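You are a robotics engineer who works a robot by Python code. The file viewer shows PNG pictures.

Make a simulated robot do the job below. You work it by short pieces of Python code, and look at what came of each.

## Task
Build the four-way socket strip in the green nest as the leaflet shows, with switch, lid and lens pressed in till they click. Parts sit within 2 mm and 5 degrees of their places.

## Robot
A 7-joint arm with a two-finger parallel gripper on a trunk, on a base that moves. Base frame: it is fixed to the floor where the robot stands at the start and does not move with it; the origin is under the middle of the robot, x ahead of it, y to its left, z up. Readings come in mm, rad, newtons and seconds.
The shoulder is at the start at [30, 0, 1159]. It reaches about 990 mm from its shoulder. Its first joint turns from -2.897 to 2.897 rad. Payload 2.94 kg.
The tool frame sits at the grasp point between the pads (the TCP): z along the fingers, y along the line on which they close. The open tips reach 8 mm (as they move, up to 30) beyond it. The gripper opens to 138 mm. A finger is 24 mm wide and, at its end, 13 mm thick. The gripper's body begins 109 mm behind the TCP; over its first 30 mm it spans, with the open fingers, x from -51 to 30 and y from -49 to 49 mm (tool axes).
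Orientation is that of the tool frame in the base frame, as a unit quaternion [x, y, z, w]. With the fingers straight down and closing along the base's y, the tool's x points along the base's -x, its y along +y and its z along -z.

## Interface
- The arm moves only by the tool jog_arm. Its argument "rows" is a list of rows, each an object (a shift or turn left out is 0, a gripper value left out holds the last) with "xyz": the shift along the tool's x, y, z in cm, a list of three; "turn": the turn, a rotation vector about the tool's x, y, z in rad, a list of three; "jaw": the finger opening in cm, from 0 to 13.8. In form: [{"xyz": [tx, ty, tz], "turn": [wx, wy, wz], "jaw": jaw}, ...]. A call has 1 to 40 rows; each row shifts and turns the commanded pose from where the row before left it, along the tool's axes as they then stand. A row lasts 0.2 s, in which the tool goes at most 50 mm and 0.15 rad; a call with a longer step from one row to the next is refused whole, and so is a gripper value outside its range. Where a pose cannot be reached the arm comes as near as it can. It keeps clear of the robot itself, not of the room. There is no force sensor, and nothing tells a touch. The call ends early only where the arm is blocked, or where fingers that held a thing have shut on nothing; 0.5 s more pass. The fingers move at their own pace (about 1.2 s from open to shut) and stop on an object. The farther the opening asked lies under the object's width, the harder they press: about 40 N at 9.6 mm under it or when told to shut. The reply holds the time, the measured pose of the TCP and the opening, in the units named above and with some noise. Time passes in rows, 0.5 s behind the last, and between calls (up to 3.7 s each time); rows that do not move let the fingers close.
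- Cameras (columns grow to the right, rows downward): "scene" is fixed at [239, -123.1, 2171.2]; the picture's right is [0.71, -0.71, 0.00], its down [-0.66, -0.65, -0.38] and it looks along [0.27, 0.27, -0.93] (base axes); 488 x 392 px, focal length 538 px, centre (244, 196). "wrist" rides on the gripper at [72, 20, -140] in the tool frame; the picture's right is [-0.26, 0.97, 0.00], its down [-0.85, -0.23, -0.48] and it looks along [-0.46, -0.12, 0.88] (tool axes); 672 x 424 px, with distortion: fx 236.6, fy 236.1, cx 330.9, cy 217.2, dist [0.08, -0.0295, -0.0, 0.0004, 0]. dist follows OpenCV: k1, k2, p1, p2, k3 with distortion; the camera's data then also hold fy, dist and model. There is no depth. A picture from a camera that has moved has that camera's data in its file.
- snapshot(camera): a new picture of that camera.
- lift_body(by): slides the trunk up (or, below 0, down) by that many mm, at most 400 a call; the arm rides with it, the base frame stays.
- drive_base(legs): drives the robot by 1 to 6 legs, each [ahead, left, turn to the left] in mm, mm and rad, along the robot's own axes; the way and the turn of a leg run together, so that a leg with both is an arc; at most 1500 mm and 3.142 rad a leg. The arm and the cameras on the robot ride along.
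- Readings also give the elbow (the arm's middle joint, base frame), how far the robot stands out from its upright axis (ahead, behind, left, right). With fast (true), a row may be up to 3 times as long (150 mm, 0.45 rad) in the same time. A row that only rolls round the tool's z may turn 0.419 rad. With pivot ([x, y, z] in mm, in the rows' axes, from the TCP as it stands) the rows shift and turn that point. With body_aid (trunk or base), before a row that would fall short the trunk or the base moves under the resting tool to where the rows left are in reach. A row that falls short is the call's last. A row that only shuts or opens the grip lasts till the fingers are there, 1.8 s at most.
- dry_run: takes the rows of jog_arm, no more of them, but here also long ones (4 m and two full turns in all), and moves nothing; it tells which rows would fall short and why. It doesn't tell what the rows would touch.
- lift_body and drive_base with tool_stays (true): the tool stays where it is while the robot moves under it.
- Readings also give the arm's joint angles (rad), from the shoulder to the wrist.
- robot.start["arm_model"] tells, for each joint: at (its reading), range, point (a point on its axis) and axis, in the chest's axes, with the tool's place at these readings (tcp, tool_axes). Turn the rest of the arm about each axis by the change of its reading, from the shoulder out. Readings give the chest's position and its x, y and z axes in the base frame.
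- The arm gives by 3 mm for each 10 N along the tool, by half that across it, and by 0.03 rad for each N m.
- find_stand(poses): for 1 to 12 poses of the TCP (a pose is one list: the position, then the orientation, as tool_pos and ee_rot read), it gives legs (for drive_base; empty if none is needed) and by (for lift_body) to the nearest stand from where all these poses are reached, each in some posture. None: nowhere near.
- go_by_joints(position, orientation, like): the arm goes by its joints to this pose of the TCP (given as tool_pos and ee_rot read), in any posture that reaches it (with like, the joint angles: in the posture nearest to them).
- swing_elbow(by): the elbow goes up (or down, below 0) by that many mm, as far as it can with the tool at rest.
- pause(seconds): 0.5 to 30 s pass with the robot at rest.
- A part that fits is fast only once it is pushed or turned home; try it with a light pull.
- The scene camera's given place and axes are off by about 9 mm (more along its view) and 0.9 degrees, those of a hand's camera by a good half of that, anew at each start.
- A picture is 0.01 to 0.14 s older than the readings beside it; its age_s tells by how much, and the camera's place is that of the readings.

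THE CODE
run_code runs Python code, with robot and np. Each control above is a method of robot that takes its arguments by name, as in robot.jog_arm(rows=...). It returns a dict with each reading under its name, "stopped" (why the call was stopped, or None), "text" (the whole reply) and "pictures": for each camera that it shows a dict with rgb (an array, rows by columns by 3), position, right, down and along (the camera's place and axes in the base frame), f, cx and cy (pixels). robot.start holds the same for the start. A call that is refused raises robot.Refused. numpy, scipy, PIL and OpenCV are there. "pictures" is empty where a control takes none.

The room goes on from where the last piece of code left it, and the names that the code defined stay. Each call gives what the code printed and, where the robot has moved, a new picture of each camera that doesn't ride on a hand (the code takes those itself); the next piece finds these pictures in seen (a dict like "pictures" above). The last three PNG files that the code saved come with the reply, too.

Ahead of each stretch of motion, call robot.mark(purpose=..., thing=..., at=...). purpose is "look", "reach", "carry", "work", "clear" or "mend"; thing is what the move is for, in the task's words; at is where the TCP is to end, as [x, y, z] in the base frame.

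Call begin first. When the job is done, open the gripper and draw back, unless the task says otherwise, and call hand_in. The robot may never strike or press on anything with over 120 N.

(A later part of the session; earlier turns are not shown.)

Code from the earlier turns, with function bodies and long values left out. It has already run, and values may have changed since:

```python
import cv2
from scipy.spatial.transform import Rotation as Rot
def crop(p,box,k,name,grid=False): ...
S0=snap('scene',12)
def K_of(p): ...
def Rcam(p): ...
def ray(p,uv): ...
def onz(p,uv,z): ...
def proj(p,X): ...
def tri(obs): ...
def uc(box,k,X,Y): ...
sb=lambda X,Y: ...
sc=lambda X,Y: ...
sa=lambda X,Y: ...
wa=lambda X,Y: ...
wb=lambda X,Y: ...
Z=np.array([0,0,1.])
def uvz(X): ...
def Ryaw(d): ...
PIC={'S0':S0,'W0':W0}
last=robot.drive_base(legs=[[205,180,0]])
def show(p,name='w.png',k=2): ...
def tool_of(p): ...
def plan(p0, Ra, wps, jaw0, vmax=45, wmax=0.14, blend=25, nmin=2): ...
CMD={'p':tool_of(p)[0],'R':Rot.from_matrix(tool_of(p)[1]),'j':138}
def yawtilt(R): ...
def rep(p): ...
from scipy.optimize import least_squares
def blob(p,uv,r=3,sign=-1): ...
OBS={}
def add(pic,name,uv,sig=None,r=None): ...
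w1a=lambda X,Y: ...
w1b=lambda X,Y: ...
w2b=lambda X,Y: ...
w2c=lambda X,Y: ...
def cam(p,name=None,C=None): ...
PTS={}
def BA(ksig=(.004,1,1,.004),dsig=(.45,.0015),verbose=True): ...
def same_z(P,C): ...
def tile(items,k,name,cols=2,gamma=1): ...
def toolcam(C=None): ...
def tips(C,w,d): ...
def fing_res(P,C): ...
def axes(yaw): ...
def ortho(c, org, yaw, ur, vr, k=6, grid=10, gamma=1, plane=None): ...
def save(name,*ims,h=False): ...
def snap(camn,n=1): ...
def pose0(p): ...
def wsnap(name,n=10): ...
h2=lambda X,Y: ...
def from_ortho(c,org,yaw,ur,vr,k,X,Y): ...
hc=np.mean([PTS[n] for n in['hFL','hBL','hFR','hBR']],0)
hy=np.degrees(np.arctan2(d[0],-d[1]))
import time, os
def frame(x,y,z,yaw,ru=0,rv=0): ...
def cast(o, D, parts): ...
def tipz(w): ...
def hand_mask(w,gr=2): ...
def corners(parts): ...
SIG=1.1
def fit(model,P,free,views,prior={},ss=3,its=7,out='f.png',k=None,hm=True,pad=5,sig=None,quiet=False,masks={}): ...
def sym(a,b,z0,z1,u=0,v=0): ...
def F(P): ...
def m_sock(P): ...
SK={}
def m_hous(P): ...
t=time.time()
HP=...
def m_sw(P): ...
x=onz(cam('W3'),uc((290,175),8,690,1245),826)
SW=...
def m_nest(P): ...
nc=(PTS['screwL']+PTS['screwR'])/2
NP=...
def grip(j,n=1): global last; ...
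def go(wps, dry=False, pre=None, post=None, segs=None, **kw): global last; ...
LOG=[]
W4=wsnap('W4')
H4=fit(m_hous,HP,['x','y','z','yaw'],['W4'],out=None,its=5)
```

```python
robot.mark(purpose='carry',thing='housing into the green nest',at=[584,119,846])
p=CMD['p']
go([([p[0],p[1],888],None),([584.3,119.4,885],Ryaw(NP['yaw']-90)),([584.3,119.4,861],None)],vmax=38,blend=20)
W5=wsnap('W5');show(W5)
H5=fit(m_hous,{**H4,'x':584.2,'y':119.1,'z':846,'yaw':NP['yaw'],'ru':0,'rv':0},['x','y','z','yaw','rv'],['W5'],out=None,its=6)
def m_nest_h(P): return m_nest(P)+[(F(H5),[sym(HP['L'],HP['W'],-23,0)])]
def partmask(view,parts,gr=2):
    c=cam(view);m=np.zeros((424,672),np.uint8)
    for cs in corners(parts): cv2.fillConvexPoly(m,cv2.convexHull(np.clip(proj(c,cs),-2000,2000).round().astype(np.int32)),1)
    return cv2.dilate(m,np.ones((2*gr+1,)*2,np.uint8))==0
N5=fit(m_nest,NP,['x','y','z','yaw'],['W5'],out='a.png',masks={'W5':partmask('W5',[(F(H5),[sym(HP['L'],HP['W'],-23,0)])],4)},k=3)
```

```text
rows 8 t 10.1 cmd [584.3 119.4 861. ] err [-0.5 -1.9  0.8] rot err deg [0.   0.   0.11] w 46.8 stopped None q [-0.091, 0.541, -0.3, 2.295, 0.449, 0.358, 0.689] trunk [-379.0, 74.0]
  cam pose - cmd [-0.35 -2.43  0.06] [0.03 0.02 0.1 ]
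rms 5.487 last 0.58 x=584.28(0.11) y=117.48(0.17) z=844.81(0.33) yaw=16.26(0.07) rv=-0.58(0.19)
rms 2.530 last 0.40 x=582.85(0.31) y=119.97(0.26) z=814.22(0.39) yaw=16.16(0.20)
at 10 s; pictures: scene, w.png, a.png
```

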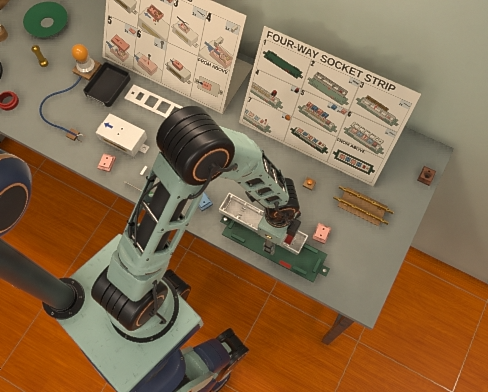

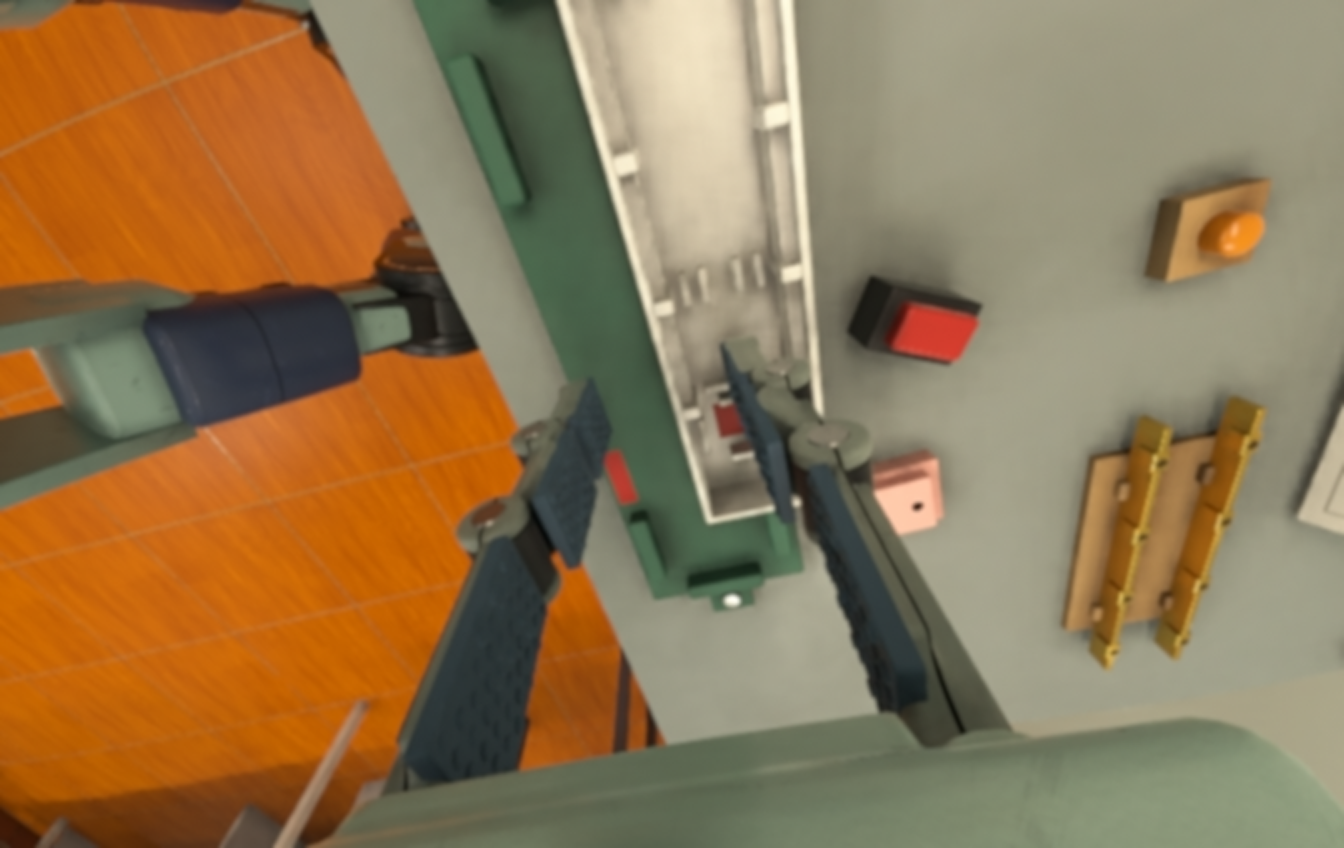

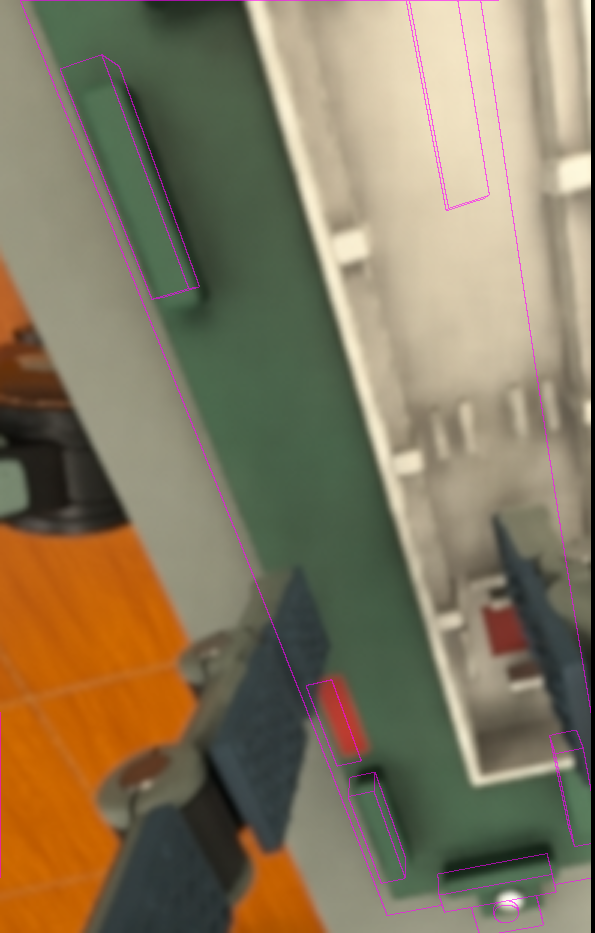

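```python
print(last['text'])
S2=snap('scene',8);PIC['S2']=S2
tile([(S0,(180,135,340,290)),(S2,(180,135,340,290))],5,'a.png')
def drawpads(p,box,k,gamma=.7):
    x0,y0,x1,y1=box;c=cv2.resize((255*(p['f32'][y0:y1,x0:x1]/255)**gamma).astype(np.uint8),None,fx=k,fy=k,interpolation=cv2.INTER_CUBIC)
    w=p['w'];zt=tipz(w)
    for sy in(1,-1):
        q=(proj(toolcam(),[[11.6,sy*w/2,zt],[-11.6,sy*w/2,zt],[-11.6,sy*w/2,zt-24],[11.6,sy*w/2,zt-24]])-[x0,y0]+.5)*k
        cv2.polylines(c,[q.round().astype(np.int32)],True,(255,0,255),1)
    return c
save('b.png',drawpads(W4,(220,155,450,290),6),drawpads(W5,(220,155,450,290),6))
SW5=fit(m_sw,SW,['x','y','yaw'],['W5'],out='c.png')
```

```text
time: 10.1
tool_pos: [583.8, 117.5, 861.8]
ee_rot: [0.596, 0.803, 0.0, 0.0]
gripper_width: 46.8
joint angles: [-0.091, 0.541, -0.3, 2.295, 0.449, 0.358, 0.689]
elbow: [448.5, 191.6, 1450.0]
joints allow a turn about the tool's z of: [2.967, -5.236]
trunk travel left (down, up): [-379.0, 74.0]
robot x, y, heading: [208.4, 178.4, 0.007]
stands out: [431.0, 283.0, 283.0, 283.0]
chest position: [206.0, 179.3, 1160.2]
chest axes: [[1.0, 0.0066, 0.0], [-0.0066, 1.0, 0.0001], [0.0, -0.0001, 1.0]]
rms 2.283 last 0.04 x=677.60(0.04) y=139.16(0.03) yaw=-10.19(0.16)
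at 10 s; pictures: a.png, b.png, c.png
```

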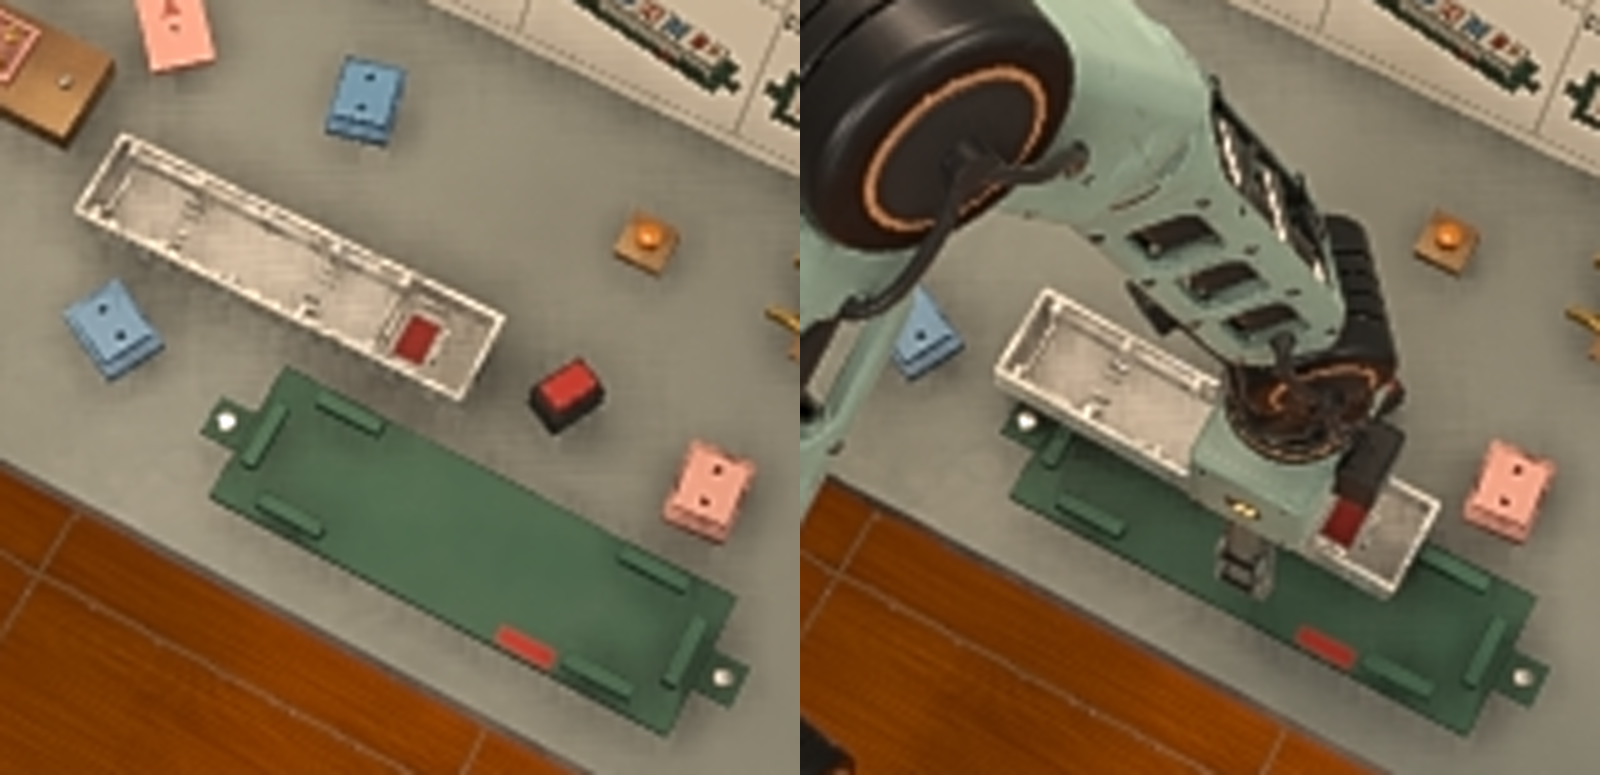

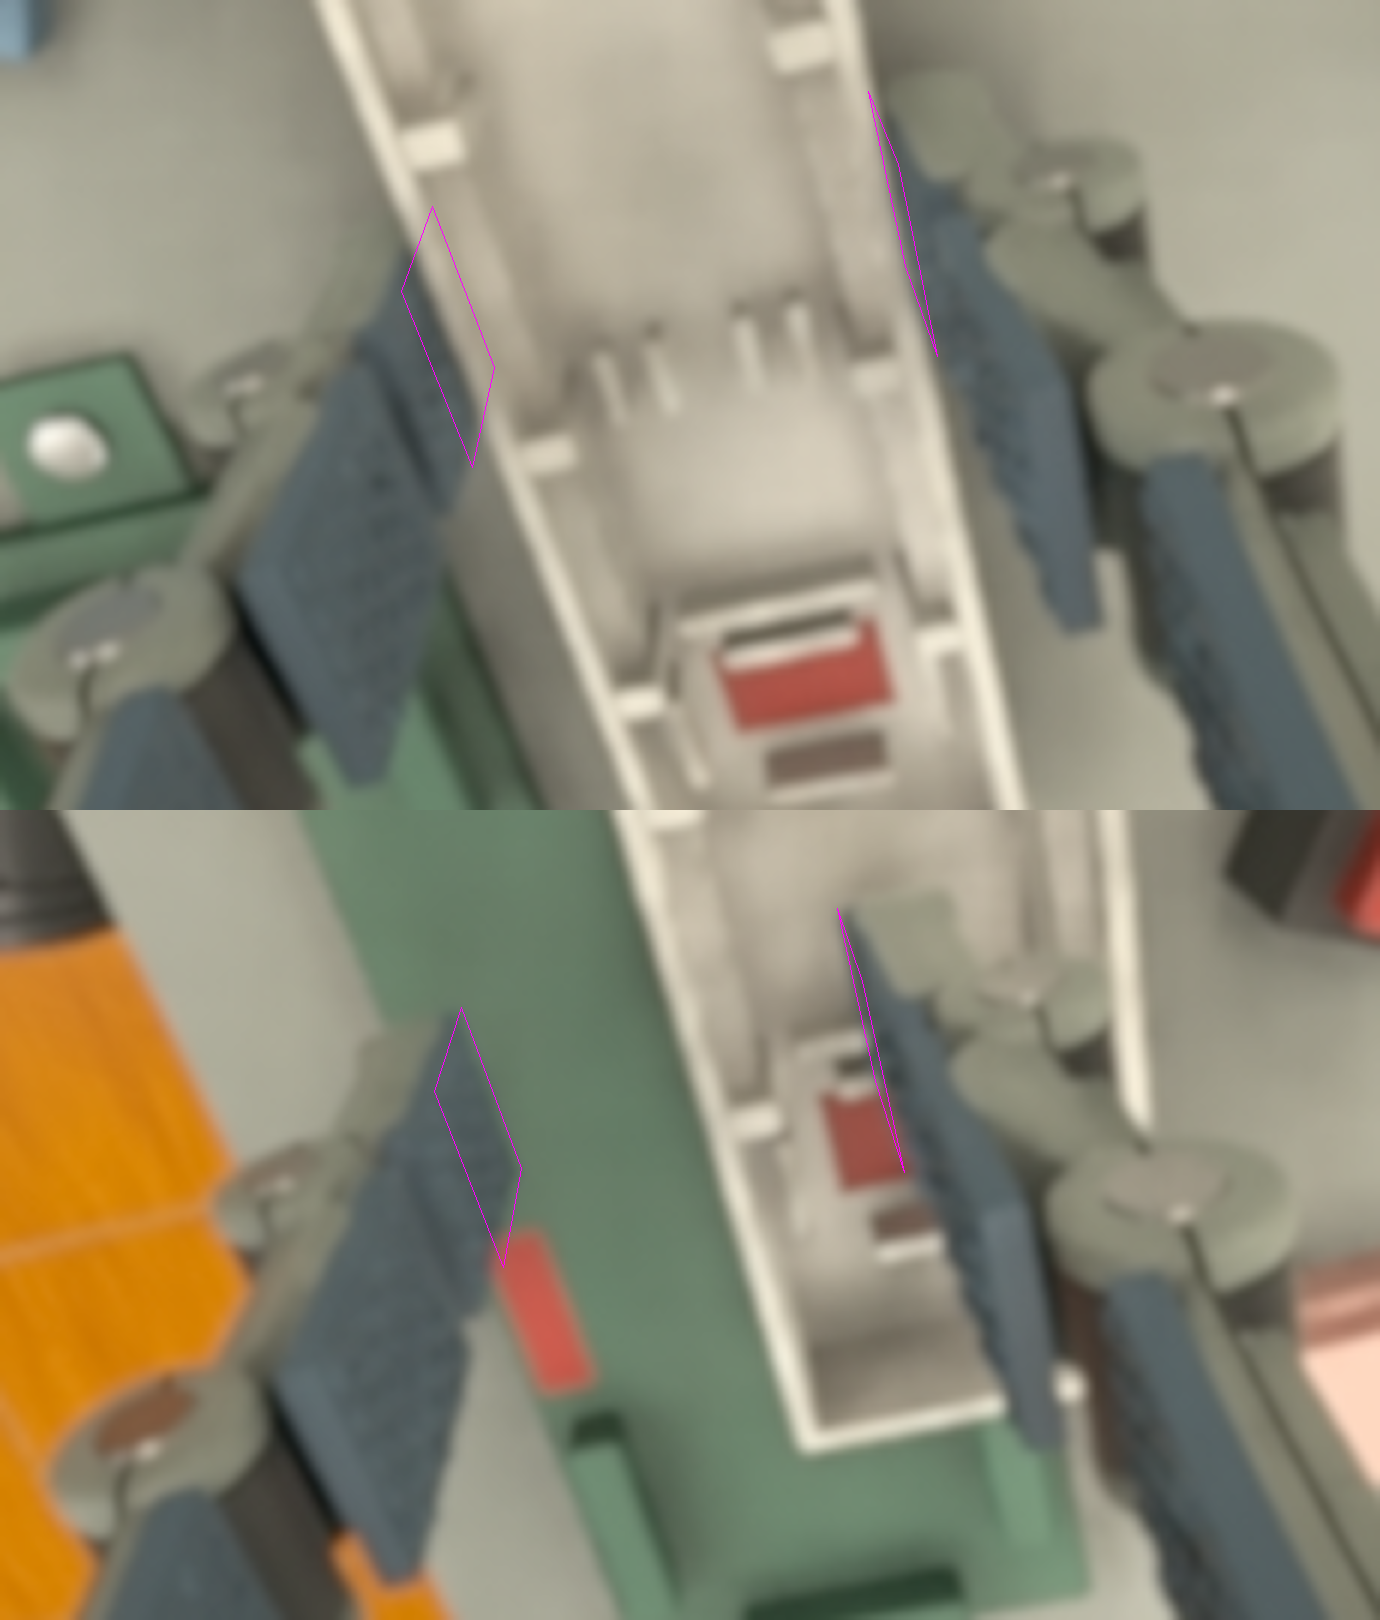

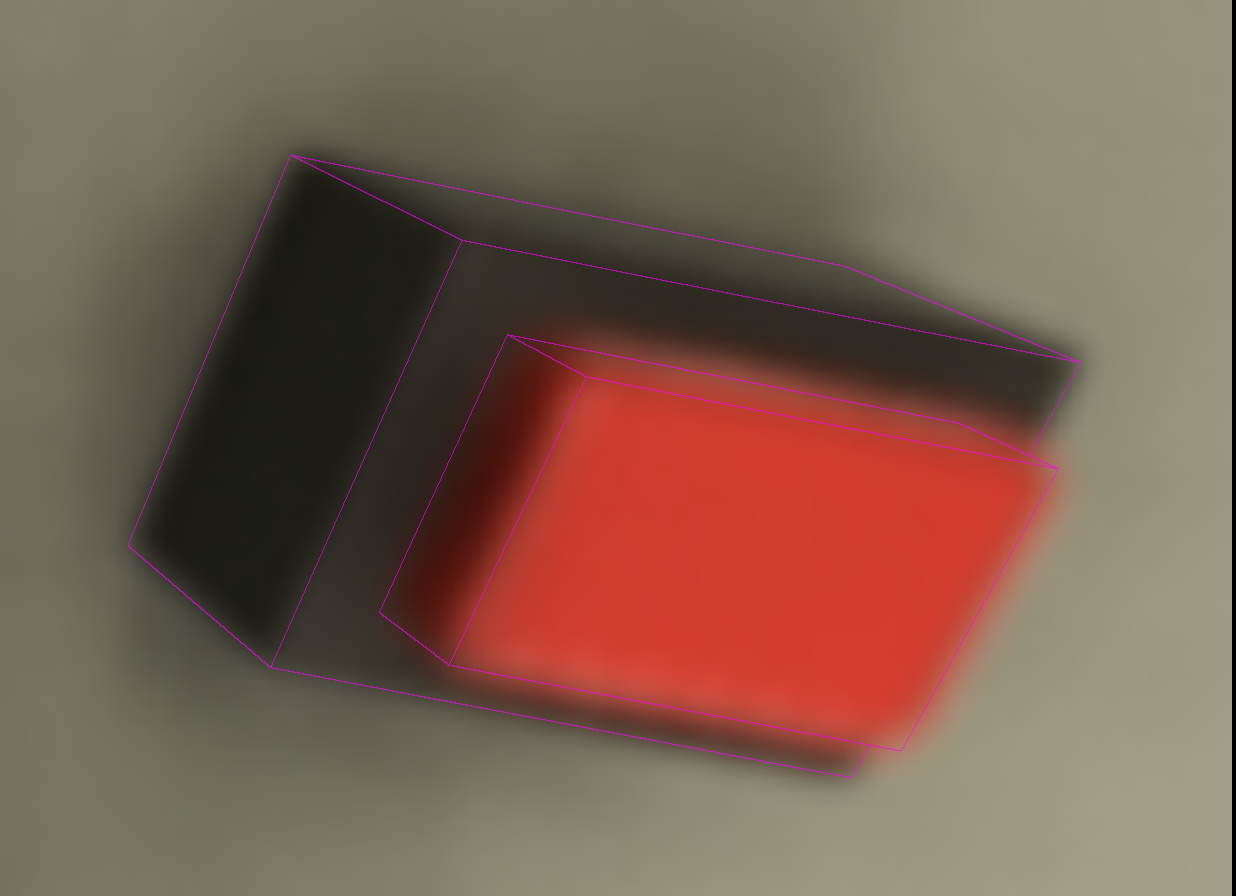

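```python
W5b=wsnap('W5b')
tc=toolcam()
for nm,uv,x in [('R+',uc((425,150),10,1145-700,312),11.4),('R-',uc((425,150),10,1132-700,712),-11.4),('L+',uc((185,210),10,190,365),11.4),('L-',uc((185,210),10,388,660),-11.4)]:
    v=ray(tc,uv)[0];o=tc['position'];print(nm,o+v*(x-o[0])/v[0])
# rough pose from rib tops and corners
obs=[((HP['r0']+2*42,-21,-.7),h2(626,163)),((HP['r0']+2*42,21,-.7),h2(775,114)),((HP['r0']+3*42,-21,-.7),h2(665,307)),((HP['r0']+3*42,21,-.7),h2(793,272)),((HP['r0']+4*42,-21,-.7),h2(693,413)),((117.5,-27,0),h2(706,524))]
obsS=[((-117.5,-27,0),uc((180,135),5,995-800,372)),((-117.5,27,0),uc((180,135),5,1047-800,287)),((117.5,-27,0),uc((180,135),5,1390-800,598)),((117.5,27,0),uc((180,135),5,1442-800,500))]
def rr(x):
    t,M=frame(*x);return np.r_[(proj(cam('W5b'),np.array([o[0] for o in obs])@M.T+t)-[o[1] for o in obs]).ravel(),(proj(cam('S2'),np.array([o[0] for o in obsS])@M.T+t)-[o[1] for o in obsS]).ravel()]
o=least_squares(rr,[600,170,838,12,0,0]);print(o.x,o.fun)
H5=fit(m_hous,{**HP,**dict(zip(['x','y','z','yaw','ru','rv'],o.x))},['x','y','z','yaw','ru','rv'],['W5b','S2'],out='a.png',its=7,k=3)
N5=fit(m_nest,NP,['x','y','z','yaw'],['W5b'],out='b.png',masks={'W5b':partmask('W5b',[(F(H5),[sym(HP['L'],HP['W'],-23,0)])],4)},k=3)
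crop(W5b,(520,185,650,345),8,'c.png',True)
```

```text
cam pose - cmd [-0.35 -2.43  0.06] [0.03 0.02 0.1 ]
R+ [ 11.4   70.22 -24.98]
R- [-11.4   69.89 -24.63]
L+ [ 11.4  -69.36 -25.89]
L- [-11.4  -69.86 -25.05]
[598.01 173.15 838.38  16.24   0.53   3.64] [ 0.04 -0.3   0.77 -0.07 -0.54  0.08 -0.48  0.19 -0.54  0.09  0.58 -0.24
  0.22  0.42  0.07  0.62  0.92 -1.04  0.01  0.87]
rms 4.208 last 0.06 x=597.93(0.02) y=172.62(0.03) z=839.47(0.05) yaw=16.30(0.01) ru=-0.23(0.07) rv=4.40(0.04)
rms 1.033 last 0.01 x=584.15(0.01) y=117.80(0.04) z=806.49(0.04) yaw=16.74(0.01)
at 10 s; pictures: a.png, b.png, c.png
```

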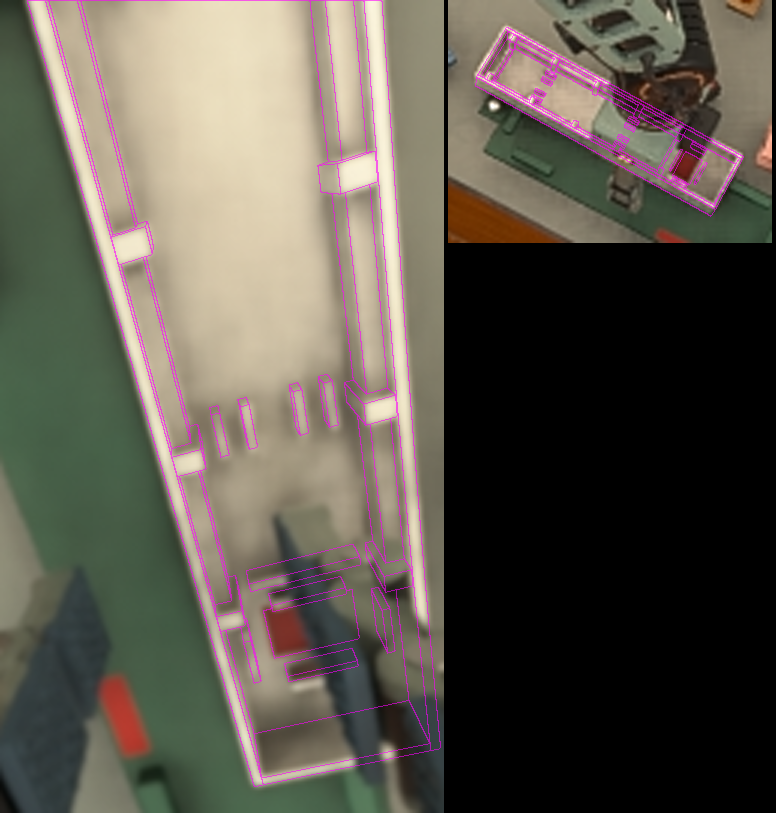

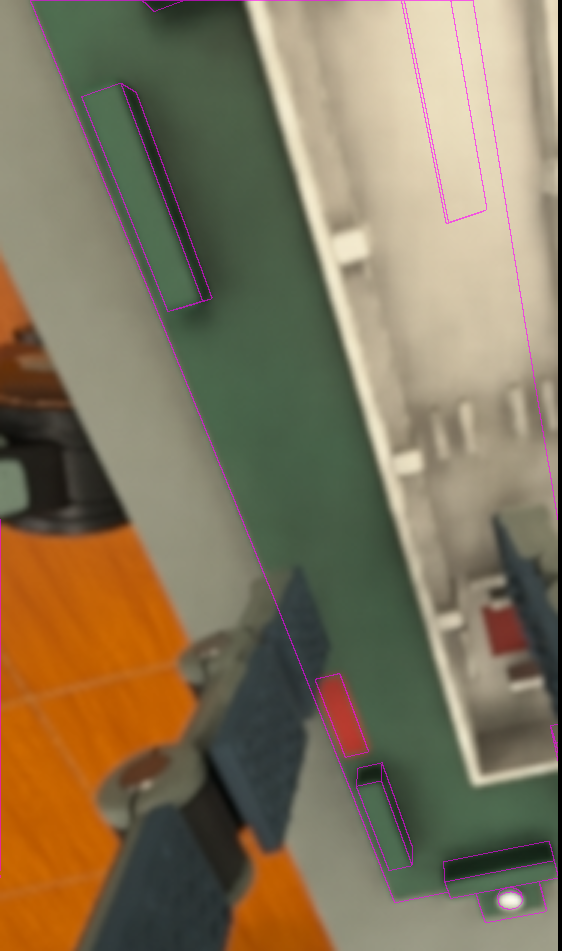

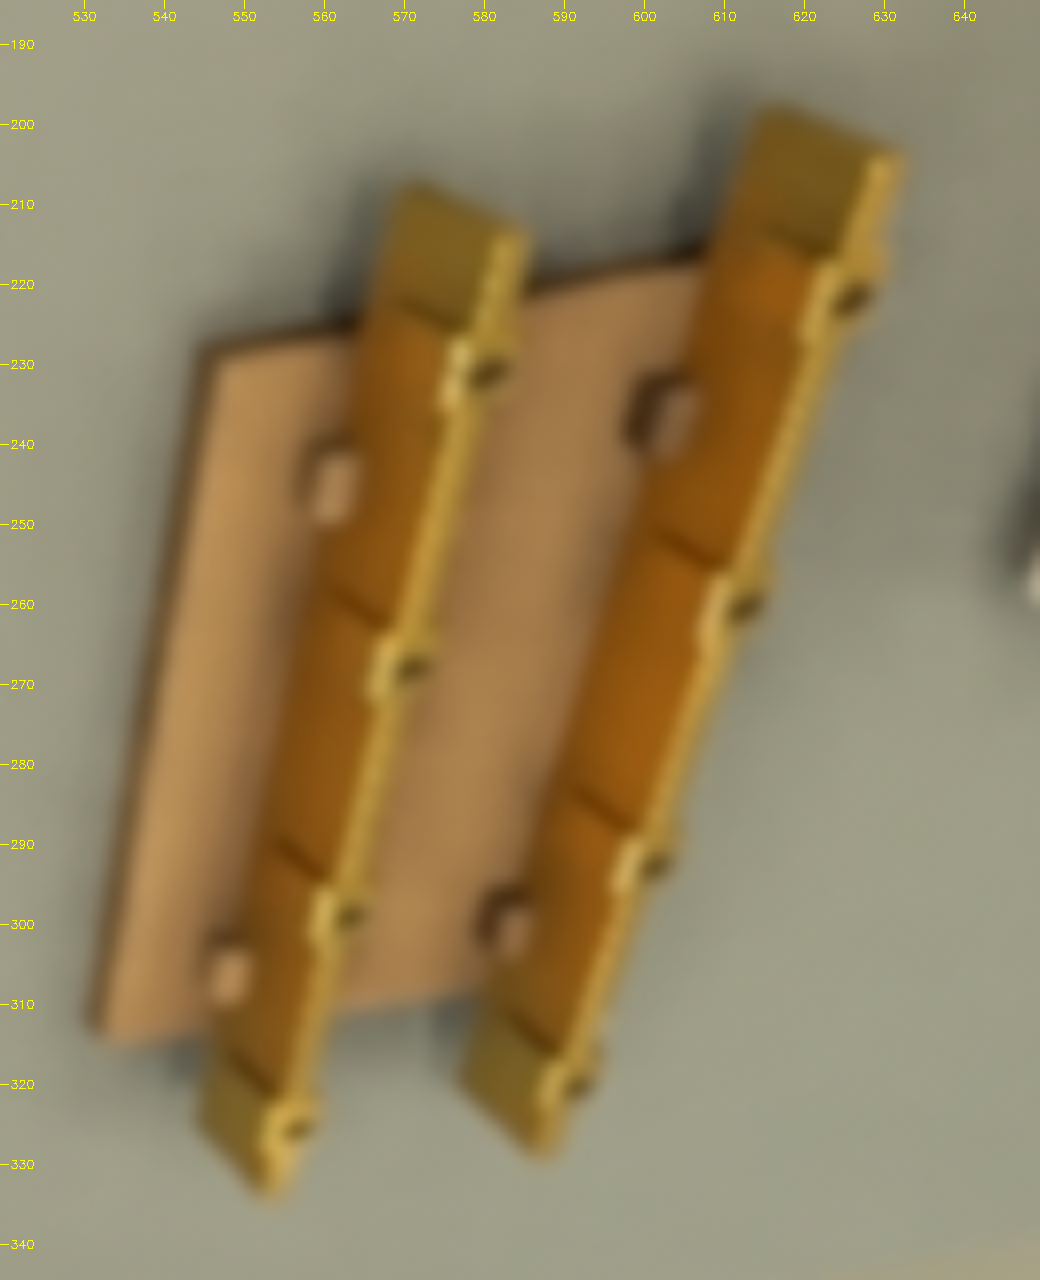

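```python
def meas(p):
    L=[q[:2] for q in p['poses']]+[(p['tcp'],Rot.from_quat(p['q']).as_matrix())]
    return np.mean([l[0] for l in L],0),Rot.from_matrix([l[1] for l in L]).mean()
def anchor(name):
    # take the pose used for this picture as the present one: later moves are relative to what it shows
    t,R=cam(name)['T'];CMD['p']=t.copy();CMD['R']=Rot.from_matrix(R)
def Rtool(M,flip=False):
    # tool with y along the part's v (camera on the -u side), or turned by 180 deg
    T=np.stack([-M[:,0],M[:,1],-M[:,2]],1)
    return Rot.from_matrix(T*([-1,-1,1] if flip else [1,1,1]))
anchor('W5b')
t,M=frame(H5['x'],H5['y'],H5['z'],H5['yaw'],0,4.3);Rg=Rtool(M);pg=t+M[:,2]*(28.6-19);print(pg,yawtilt(Rg))
robot.mark(purpose='mend',thing='housing that slipped onto the nest',at=[float(a) for a in pg])
p=CMD['p']
go([([p[0],p[1],887],None),(pg+M[:,2]*38,Rg,74),(pg,None)],vmax=22,blend=8,post=0)
W6=wsnap('W6');show(W6)
H6=fit(m_hous,H5,['x','y','z','yaw','ru','rv'],['W6'],out=None,its=6)
save('b.png',drawpads(W6,(220,155,450,290),6))
```

```text
[598.13 171.93 849.05] [-73.75   1.21   4.13]
rows 8 t 13.1 cmd [598.13 171.93 849.05] err [-0.43  1.17  1.55] rot err deg [ 0.14 -0.11  0.21] w 54.2 stopped None q [-0.133, 0.59, -0.236, 2.246, 0.545, 0.396, 0.71] trunk [-379.0, 74.0]
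  cam pose - cmd [-2.47  1.37  0.12] [ 0.02 -0.07  0.15]
rms 2.618 last 0.04 x=596.90(0.01) y=172.89(0.01) z=839.82(0.02) yaw=16.38(0.01) ru=0.04(0.03) rv=4.49(0.01)
at 13 s; pictures: scene, w.png, b.png
```

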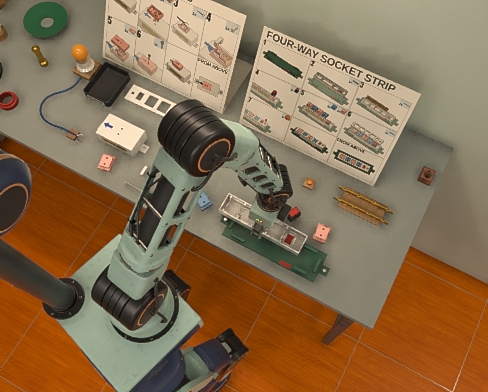

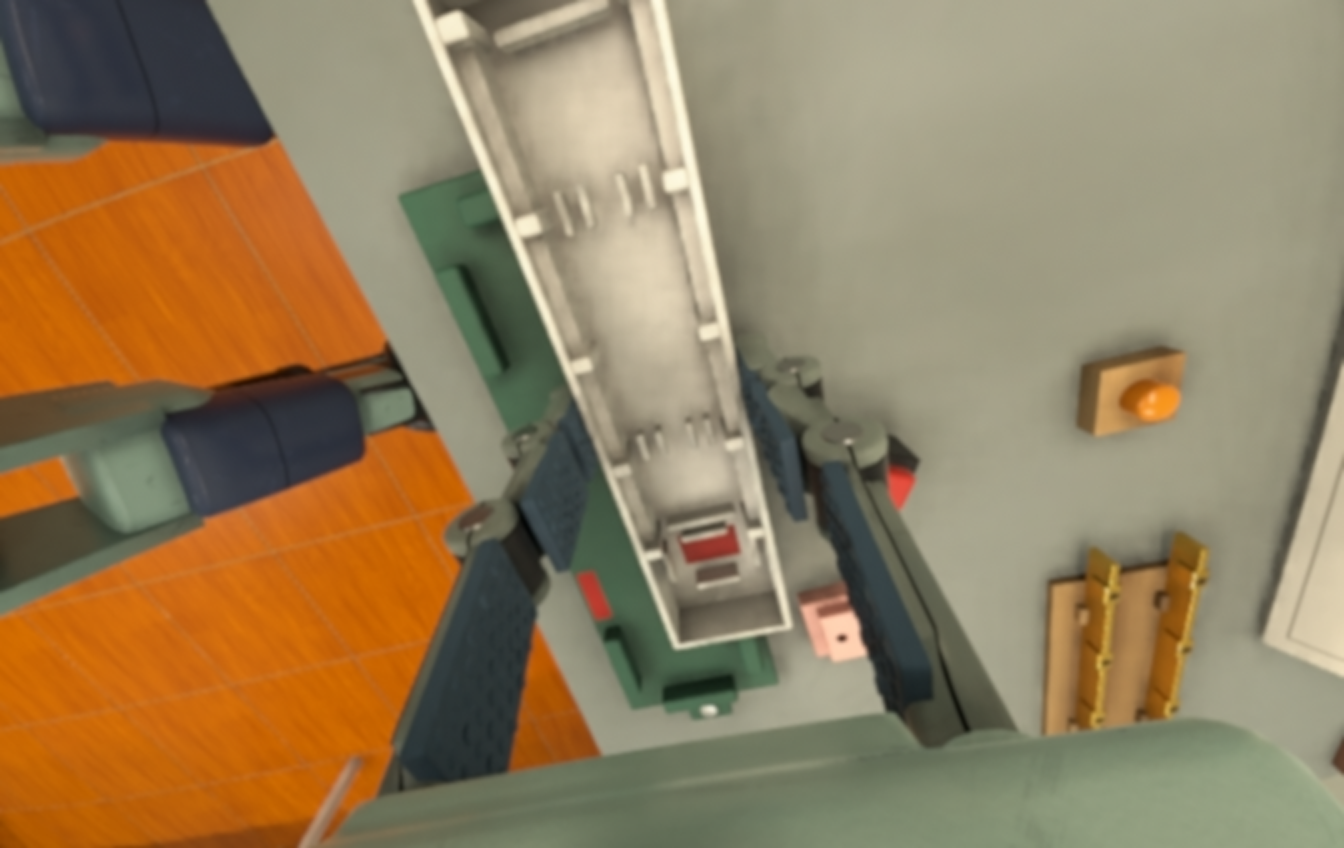

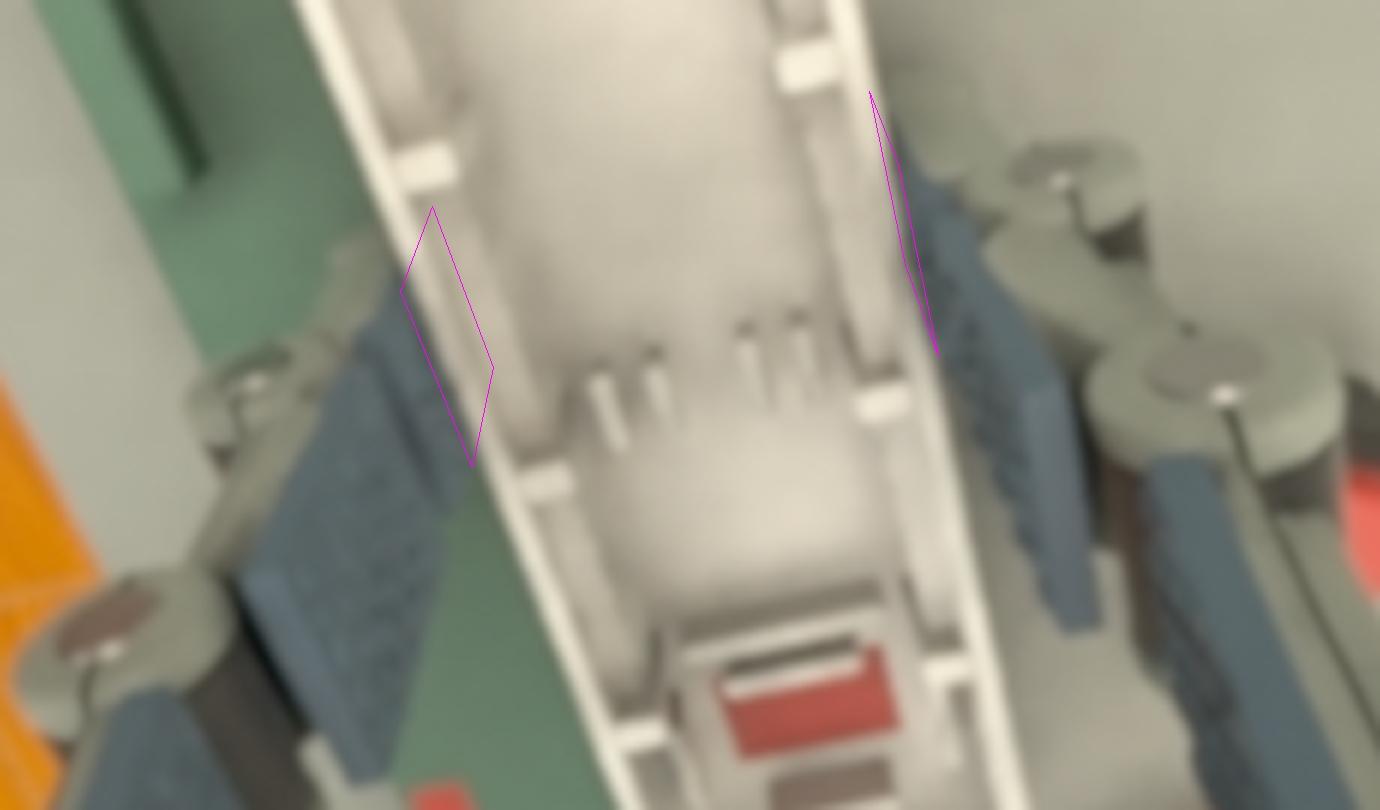

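```python
anchor('W6')
def inhand(view,P):
    t,R=cam(view)['T'];a,M=F(P);return R.T@(a-t),R.T@M
def tool_for(ih,fr):
    a,M=fr;R=M@ih[1].T;return a-R@ih[0],Rot.from_matrix(R)
ih=inhand('W6',H6);print(ih)
pt,Rt=tool_for(ih,frame(584.2,118.6,846,16.73));print(pt,yawtilt(Rt))
robot.mark(purpose='carry',thing='housing into the green nest',at=[584,119,841])
p=CMD['p']
go([(p+[0,0,20],None),(pt+[0,0,12],Rt),(pt,None)],vmax=22,blend=10)
W7=wsnap('W7');show(W7)
H7=fit(m_hous,{**H6,'x':584.2,'y':118.6,'z':846,'yaw':16.73,'ru':0,'rv':0},['x','y','z','yaw','ru','rv'],['W7'],out=None,its=6)
hm_=lambda v,H:{v:partmask(v,[(F(H),[sym(HP['L'],HP['W'],-23,0)])],4)}
N7=fit(m_nest,NP,['x','y','z','yaw'],['W7'],out='a.png',masks=hm_('W7',H7),k=3)
N6=fit(m_nest,NP,['x','y','z','yaw'],['W6'],out=None,masks=hm_('W6',H6))
```

```text
(array([-0.56, -0.23,  9.77]), array([[-1., -0., -0.],
       [-0.,  1.,  0.],
       [ 0.,  0., -1.]]))
[584.25 119.22 855.77] [-73.22  -0.08  -0.13]
rows 6 t 14.7 cmd [584.25 119.22 855.77] err [ 1.25  0.38 -0.17] rot err deg [-0.05  0.21 -0.2 ] w 54.2 stopped None q [-0.106, 0.564, -0.311, 2.285, 0.475, 0.356, 0.681] trunk [-379.0, 74.0]
  cam pose - cmd [1.34 1.88 0.17] [ 0.02  0.45 -0.26]
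rms 2.894 last 0.01 x=585.11(0.01) y=119.34(0.02) z=846.10(0.02) yaw=16.59(0.01) ru=-0.32(0.03) rv=0.08(0.01)
rms 1.077 last 0.03 x=583.59(0.05) y=118.40(0.11) z=807.23(0.06) yaw=16.83(0.03)
rms 1.467 last 0.01 x=583.80(0.02) y=118.85(0.03) z=806.88(0.04) yaw=16.68(0.01)
at 15 s; pictures: scene, w.png, a.png
```

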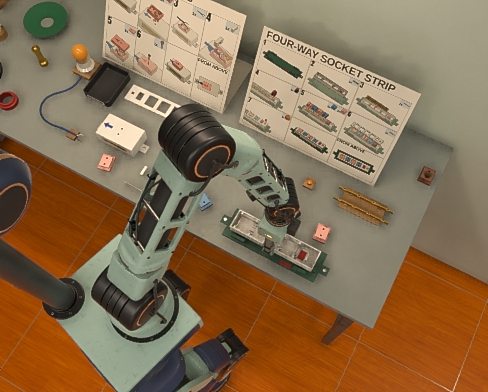

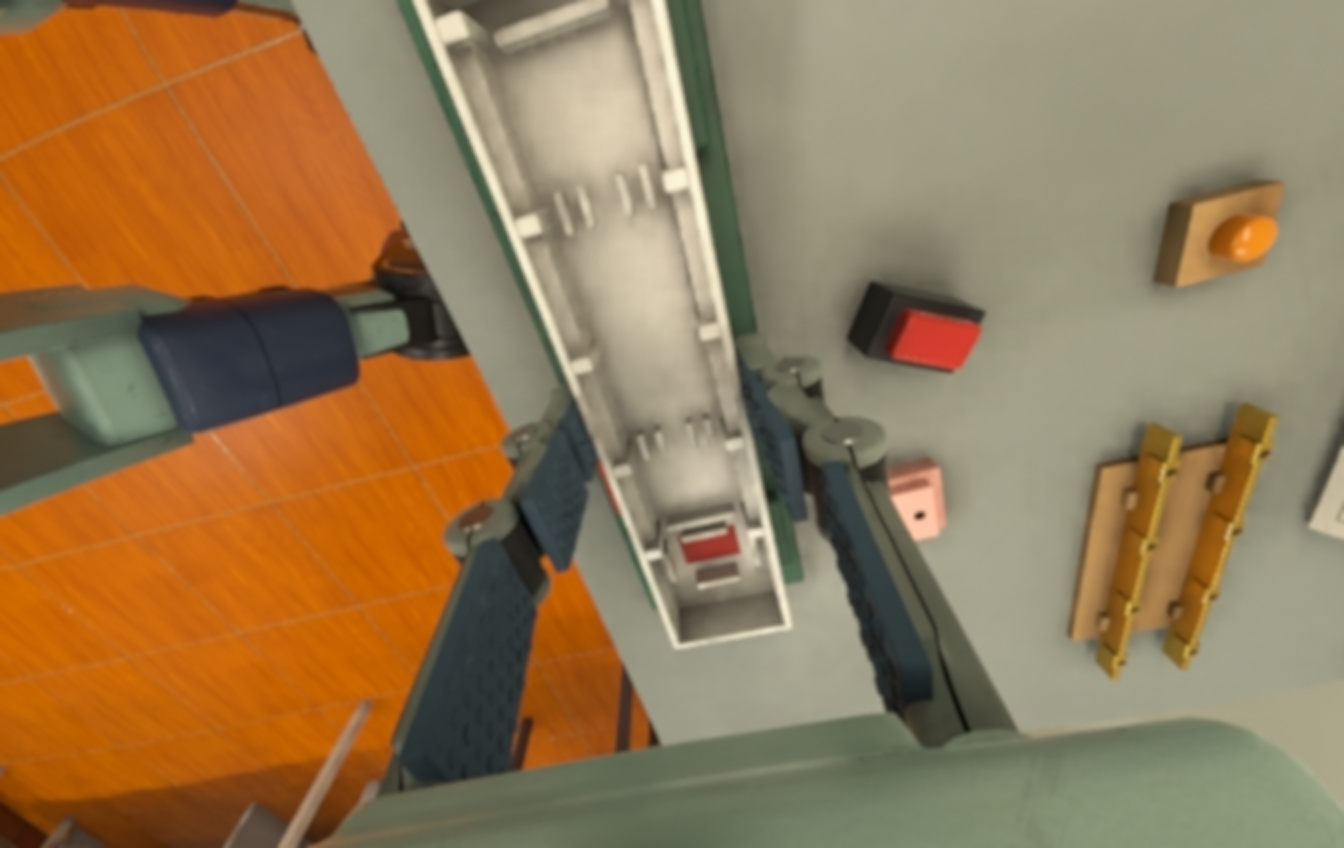

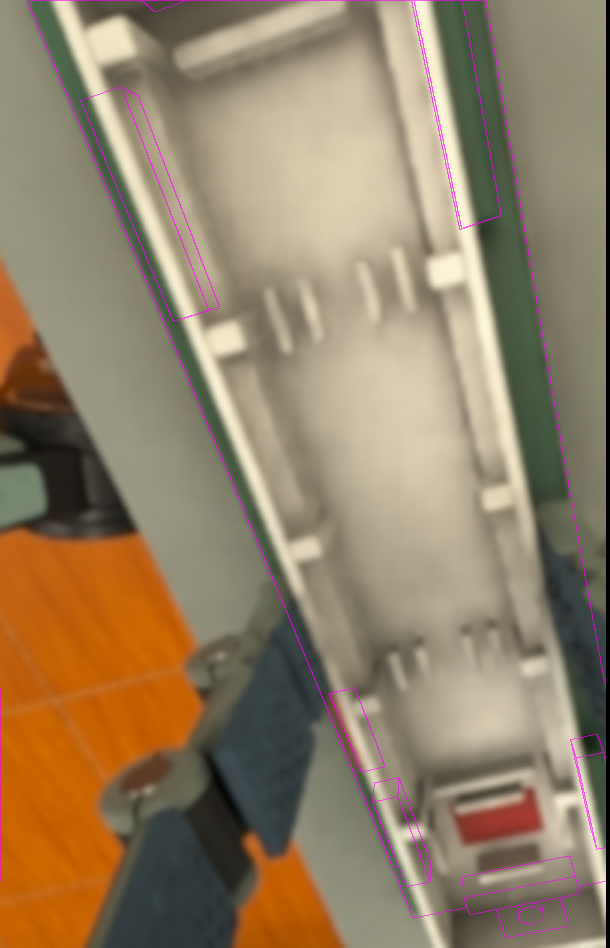

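```python
def locate(view,parts,X,rad=8,mask=None,ss=4,uv0=None):
    c=cam(view);uv=proj(c,X)[0];H,W=c['rgb'].shape[:2];xi,yi=int(round(uv[0])),int(round(uv[1]));R=rad+6
    if xi<R or yi<R or xi>=W-R or yi>=H-R: return None
    yy,xx=np.mgrid[-R:R+1,-R:R+1];m=xx**2+yy**2<=rad**2;full=m.sum()
    if 'dist' in c: m&=~hand_mask(c['w'])[yi-R:yi+R+1,xi-R:xi+R+1]
    if mask is not None: m&=mask[yi-R:yi+R+1,xi-R:xi+R+1]
    if m.sum()<.8*full: return None
    n=2*R+1;g=(np.arange(n*ss)+.5)/ss-.5-R;gx,gy=np.meshgrid(g+xi,g+yi)
    idm=cast(c['position'],ray(c,np.c_[gx.ravel(),gy.ravel()]).astype(np.float32),parts).reshape(gx.shape)
    from scipy.ndimage import shift as nshift
    cov=[cv2.GaussianBlur(cv2.resize((idm==i).astype(np.float32),(n,n),interpolation=cv2.INTER_AREA),(0,0),SIG) for i in np.unique(idm) if (idm==i).sum()>ss*ss]
    im=np.ascontiguousarray(c['f32'][yi-R:yi+R+1,xi-R:xi+R+1])
    gr=lambda a:np.concatenate([cv2.Sobel(a,-1,1,0)[m]/8,cv2.Sobel(a,-1,0,1)[m]/8,.06*a[m]])
    y=gr(im-im.mean((0,1)))
    def f(d):
        A=np.stack([gr(nshift(a,(d[1],d[0]),order=3,mode='nearest')) for a in cov],1).astype(float);return (A@np.linalg.solve(A.T@A+.003*np.eye(len(cov)),A.T@y)-y).ravel()
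    jac=lambda d:np.stack([(f(d+e)-f(d-e))/.1 for e in np.eye(2)*.05],1)
    o=least_squares(f,[0.01,0.01],jac=jac,method='lm',max_nfev=25);q=np.sqrt(2*o.cost/(y**2).sum())
    if np.abs(o.x).max()>4 or q>.5: return None
    return uv+o.x,o.x,q
def keypts(model,P,keys): t,M=F(P);return {k:t+M@np.array(v,float) for k,v in keys.items()}
def track(view,model,P,keys,mask=None,sig=.3,rad=8):
    out={}
    for k,X in keypts(model,P,keys).items():
        r_=locate(view,model(P),X,rad,mask)
        if r_: OBS[(view,k)]=(r_[0],sig);out[k]=r_[1].round(1)
    return out
NK={'n%d%d'%(i,j):(a*NP['L']/2,b*NP['W']/2,0) for i,a in enumerate((-1,1)) for j,b in enumerate((-1,1))}
NK.update({'g%d%d%d'%(i,j,e):(a*NP['su']+(e-.5)*NP['sl'],b*32,9) for i,a in enumerate((-1,1)) for j,b in enumerate((-1,1)) for e in(0,1) if not(e and i)})
NK.update({'redL':(NP['rU']-15,NP['rV'],0),'redR':(NP['rU']+15,NP['rV'],0)})
def m_lensh(P): return [(F(P),[sym(P['a'],P['a'],0,P['h']),(P['du'],P['dv'],P['r'],P['h'],P['h1'])])]
x=tri([(cam('W5b'),h2(1238,233)),(cam('W6'),h2(1155,402)),(cam('W1'),w1a(750,783))])[0];print(x)
LH=fit(m_lensh,dict(x=x[0],y=x[1],z=800,yaw=16,a=26,h=9,du=0,dv=0,r=6,h1=x[2]-800,_ah=1),['x','y','z','yaw','a','h','r','h1','du','dv'],['W0','W1','W5b','W6','W7'],out='a.png',its=12)
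LK={'lh%d%d'%(i,j):(a*LH['a']/2,b*LH['a']/2,LH['h']) for i,a in enumerate((-1,1)) for j,b in enumerate((-1,1)) if not(i and j)}
SW=fit(m_sw,SW,['x','y','z','yaw','a','b','h','a1','b1','h1'],['W0','W2','W3','W4','W5b','W7'],out='b.png')
SWK={'sw%d%d'%(i,j):(a*SW['a1']/2,b*SW['b1']/2,SW['h1']) for i,a in enumerate((-1,1)) for j,b in enumerate((-1,1))}
HV={'W0':HP,'W1':HP,'W2':HP,'W3':HP,'W4':H4,'W5b':H5,'W6':H6,'W7':H7}
for v,H in HV.items():
    mk=hm_(v,H)[v];print(v,track(v,m_nest,NP,NK,mk),track(v,m_lensh,LH,LK,mk),track(v,m_sw,SW,SWK,mk))
def dots(view,names,r=6):
    for n in names: add(view,n,proj(cam(view),PTS[n])[0],r=r)
dots('W4',['b1a','b1b','b2a','b2b'],8)
for v in['W5b','W6','W7']: dots(v,['p1a'],5)
BA(dsig=(.6,.002))
```

```text
[776.05 171.07 815.96]
rms 2.407 last 0.02 x=775.96(0.11) y=171.10(0.03) z=799.20(0.12) yaw=16.48(0.13) a=27.86(0.05) h=9.25(0.05) r=6.70(0.03) h1=17.37(0.10) du=0.12(0.06) dv=0.19(0.08)
rms 3.124 last 0.03 x=678.09(0.05) y=139.17(0.04) z=798.48(0.11) yaw=-10.40(0.12) a=23.50(0.07) b=32.68(0.10) h=22.40(0.15) a1=15.57(0.08) b1=24.45(0.09) h1=31.06(0.11)
W0 {'n00': array([0.2, 0.1]), 'n10': array([ 0.2, -0.1]), 'n11': array([ 0.1, -0.3]), 'g000': array([-0. , -0.1]), 'g001': array([ 0.1, -0.4]), 'g100': array([-0.1,  0.1]), 'g110': array([-0.1,  0. ]), 'redL': array([-0. ,  0.1]), 'redR': array([0.1, 0.1])} {'lh00': array([0.2, 0.5]), 'lh01': array([0.5, 0.7]), 'lh10': array([0.3, 0.5])} {'sw00': array([ 0.5, -0. ]), 'sw01': array([0.3, 0.3]), 'sw10': array([0.5, 0.1]), 'sw11': array([0.3, 0.3])}
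W1 {'n00': array([-0. , -0.2]), 'n01': array([0.3, 0.1]), 'n10': array([-0.1, -0.6]), 'n11': array([ 0.5, -0.2]), 'g000': array([-0.1, -0. ]), 'g001': array([ 0.1, -0.2]), 'g010': array([-0.,  0.]), 'g100': array([-0.2,  0. ]), 'g110': array([-0.1,  0.1]), 'redL': array([-0.2,  0.1]), 'redR': array([-0.1, -0. ])} {'lh01': array([0.2, 0.5])} {}
W2 {'n01': array([0.2, 0.1]), 'n10': array([ 0.1, -0.3]), 'n11': array([ 0.2, -0.5]), 'g010': array([ 0.2, -0. ]), 'g011': array([ 0.3, -0. ]), 'g100': array([0.1, 0.2]), 'g110': array([0.1, 0. ]), 'redL': array([0.2, 0.2]), 'redR': array([0.1, 0.1])} {} {'sw00': array([0.3, 0.5]), 'sw01': array([0.1, 0.5]), 'sw10': array([0.4, 0.2]), 'sw11': array([0.1, 0.5])}
W3 {'n00': array([ 0.4, -0.3]), 'g011': array([-0.3,  0.3]), 'g110': array([-0.1, -0.2])} {} {'sw00': array([0.4, 0.6]), 'sw10': array([0.6, 0.3])}
W4 {'n00': array([ 1.9, -1.1])} {} {'sw00': array([ 0.7, -0.5]), 'sw10': array([ 0.8, -0.7])}
W5b {'n10': array([-0.3, -0.9]), 'g001': array([0.5, 2.4]), 'g100': array([0.1, 0.2]), 'redR': array([0.2, 0.1])} {'lh00': array([0.2, 0.9]), 'lh01': array([0., 1.]), 'lh10': array([0.3, 0.7])} {'sw00': array([-0.3, -0.1]), 'sw01': array([0.4, 0.5]), 'sw10': array([-0. ,  0.3]), 'sw11': array([0.4, 0.4])}
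W6 {'n00': array([1. , 0.3]), 'n10': array([-0.4, -1.5]), 'g000': array([0.9, 0.8]), 'g001': array([0.2, 0.3]), 'g100': array([-0.1, -0.5]), 'redR': array([-0. , -0.6])} {'lh00': array([ 0.1, -0. ]), 'lh01': array([-0.3,  0.3]), 'lh10': array([ 0. , -0.2])} {}
W7 {} {'lh00': array([-0.4, -0.3]), 'lh01': array([-0.1, -0.2]), 'lh10': array([-0. , -0.3])} {'sw00': array([-1.6, -0.8]), 'sw01': array([-0.6, -0.3]), 'sw10': array([-1.4, -0.4]), 'sw11': array([-0.5, -0.5])}
chi2 140.27053296382522 dof 235
mount [-4.24 -2.3   6.53] [-0.51  0.04  0.37] sd [0.43 0.33 0.37] [0.1 0.1 0.1]
scene [-0.4  -2.37 -6.31] [-0.09 -0.27 -0.16] k [ 0.07 -0.04 -0.12  0.14] [0.26 0.32 0.45 0.34]
W0 [-0.69  0.26  0.03] [ 0.04  0.02 -0.07] reading-cam [-0.25  0.25  0.15]
W1 [-0.35  0.23 -0.03] [ 0.02 -0.04 -0.01] reading-cam [0.83 0.11 0.58]
W2 [-0.21 -0.09 -0.35] [ 0.   -0.08 -0.02] reading-cam [ 0.38 -0.37 -0.19]
W3 [ 0.49 -0.17 -0.75] [-0.01  0.01 -0.03] reading-cam [ 0.51 -0.31  0.75]
W4 [-0.42  0.1   0.42] [ 0.03 -0.01 -0.01] reading-cam [ 0.26 -0.26  0.24]
W5b [-0.2   0.36  0.21] [-0.06 -0.    0.01] reading-cam [-0.22 -0.46  0.51]
W6 [ 0.11 -0.22  0.14] [ 0.18  0.02 -0.01] reading-cam [0.54 0.32 1.  ]
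W7 [ 0.76 -0.21  0.27] [-0.15  0.07 -0.01] reading-cam [ 0.39 -0.38 -0.17]
b1a [535.74 349.3  815.81] [0.41 0.36 0.56]
b1b [532.33 330.6  815.84] [0.39 0.36 0.56]
b2a [736.98 345.77 815.81] [0.55 0.46 0.57]
b2b [720.6  336.28 815.78] [0.51 0.44 0.57]
cardBR [896.19  41.57 802.54] [2.2  1.41 2.09]
cov [682.7  447.45 809.52] [0.61 0.5  0.82]
g000 [522.06 213.4  815.39] [0.41 0.45 0.72]
g001 [532.62 176.46 814.71] [0.38 0.47 0.73]
g010 [583.56 231.92 815.54] [0.46 1.1  1.75]
g011 [594.59 197.96 818.98] [0.53 2.46 2.8 ]
g100 [573.56  40.83 815.48] [0.46 0.95 0.87]
g110 [634.86  59.35 815.6 ] [0.54 1.02 0.86]
hBL [613.85 416.17 822.18] [0.63 0.52 0.77]
hBR [684.96 191.2  822.28] [0.58 0.77 0.75]
hFL [562.52 400.03 822.17] [0.51 0.43 0.74]
hFR [633.27 175.06 822.25] [0.51 0.74 0.74]
lh00 [759.26 179.97 808.2 ] [1.24 0.6  1.31]
lh01 [785.61 187.81 808.55] [1.07 0.62 1.02]
lh10 [766.78 153.43 808.64] [1.44 0.71 1.45]
lidBR [714.03 532.96 805.97] [1.83 1.17 2.24]
lidFR [664.1  516.65 803.69] [1.62 1.13 2.31]
lidhole [623.28 738.28 801.41] [2.25 3.66 5.61]
n00 [505.69 235.58 806.55] [0.4  0.43 0.62]
n01 [585.63 259.53 807.13] [0.47 0.98 1.81]
n10 [582.23 -22.77 805.6 ] [0.57 1.23 0.99]
n11 [662.87   0.88 805.39] [0.78 1.35 1.13]
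p1a [703.28  53.73 815.79] [0.53 0.74 0.57]
p1b [685.17  47.14 815.76] [0.53 0.76 0.57]
p2a [430.75 617.75 815.81] [0.84 0.79 0.58]
p2b [413.96 608.76 815.78] [0.84 0.78 0.58]
red [564.4  60.5 806.7] [0.58 1.02 0.93]
redL [560.41  74.7  806.9 ] [0.54 1.   1.  ]
redR [569.    46.02 806.54] [0.46 0.92 0.9 ]
screwL [541.17 259.07 804.45] [0.49 0.58 0.88]
screwR [625.76 -22.89 804.48] [0.82 1.22 0.89]
sw00 [667.34 149.07 829.42] [0.41 0.54 0.61]
sw01 [691.43 144.53 830.22] [0.62 0.59 0.86]
sw10 [664.91 133.35 828.93] [0.42 0.57 0.62]
sw11 [688.61 129.39 830.21] [0.63 0.64 0.89]
t1 [514.47 644.9  841.05] [0.84 0.87 0.83]
t2 [496.33 639.46 841.01] [0.83 0.86 0.81]
{'W6': {'p1a': array([-0.8, -1.4])}}
at 15 s; pictures: a.png, b.png
```

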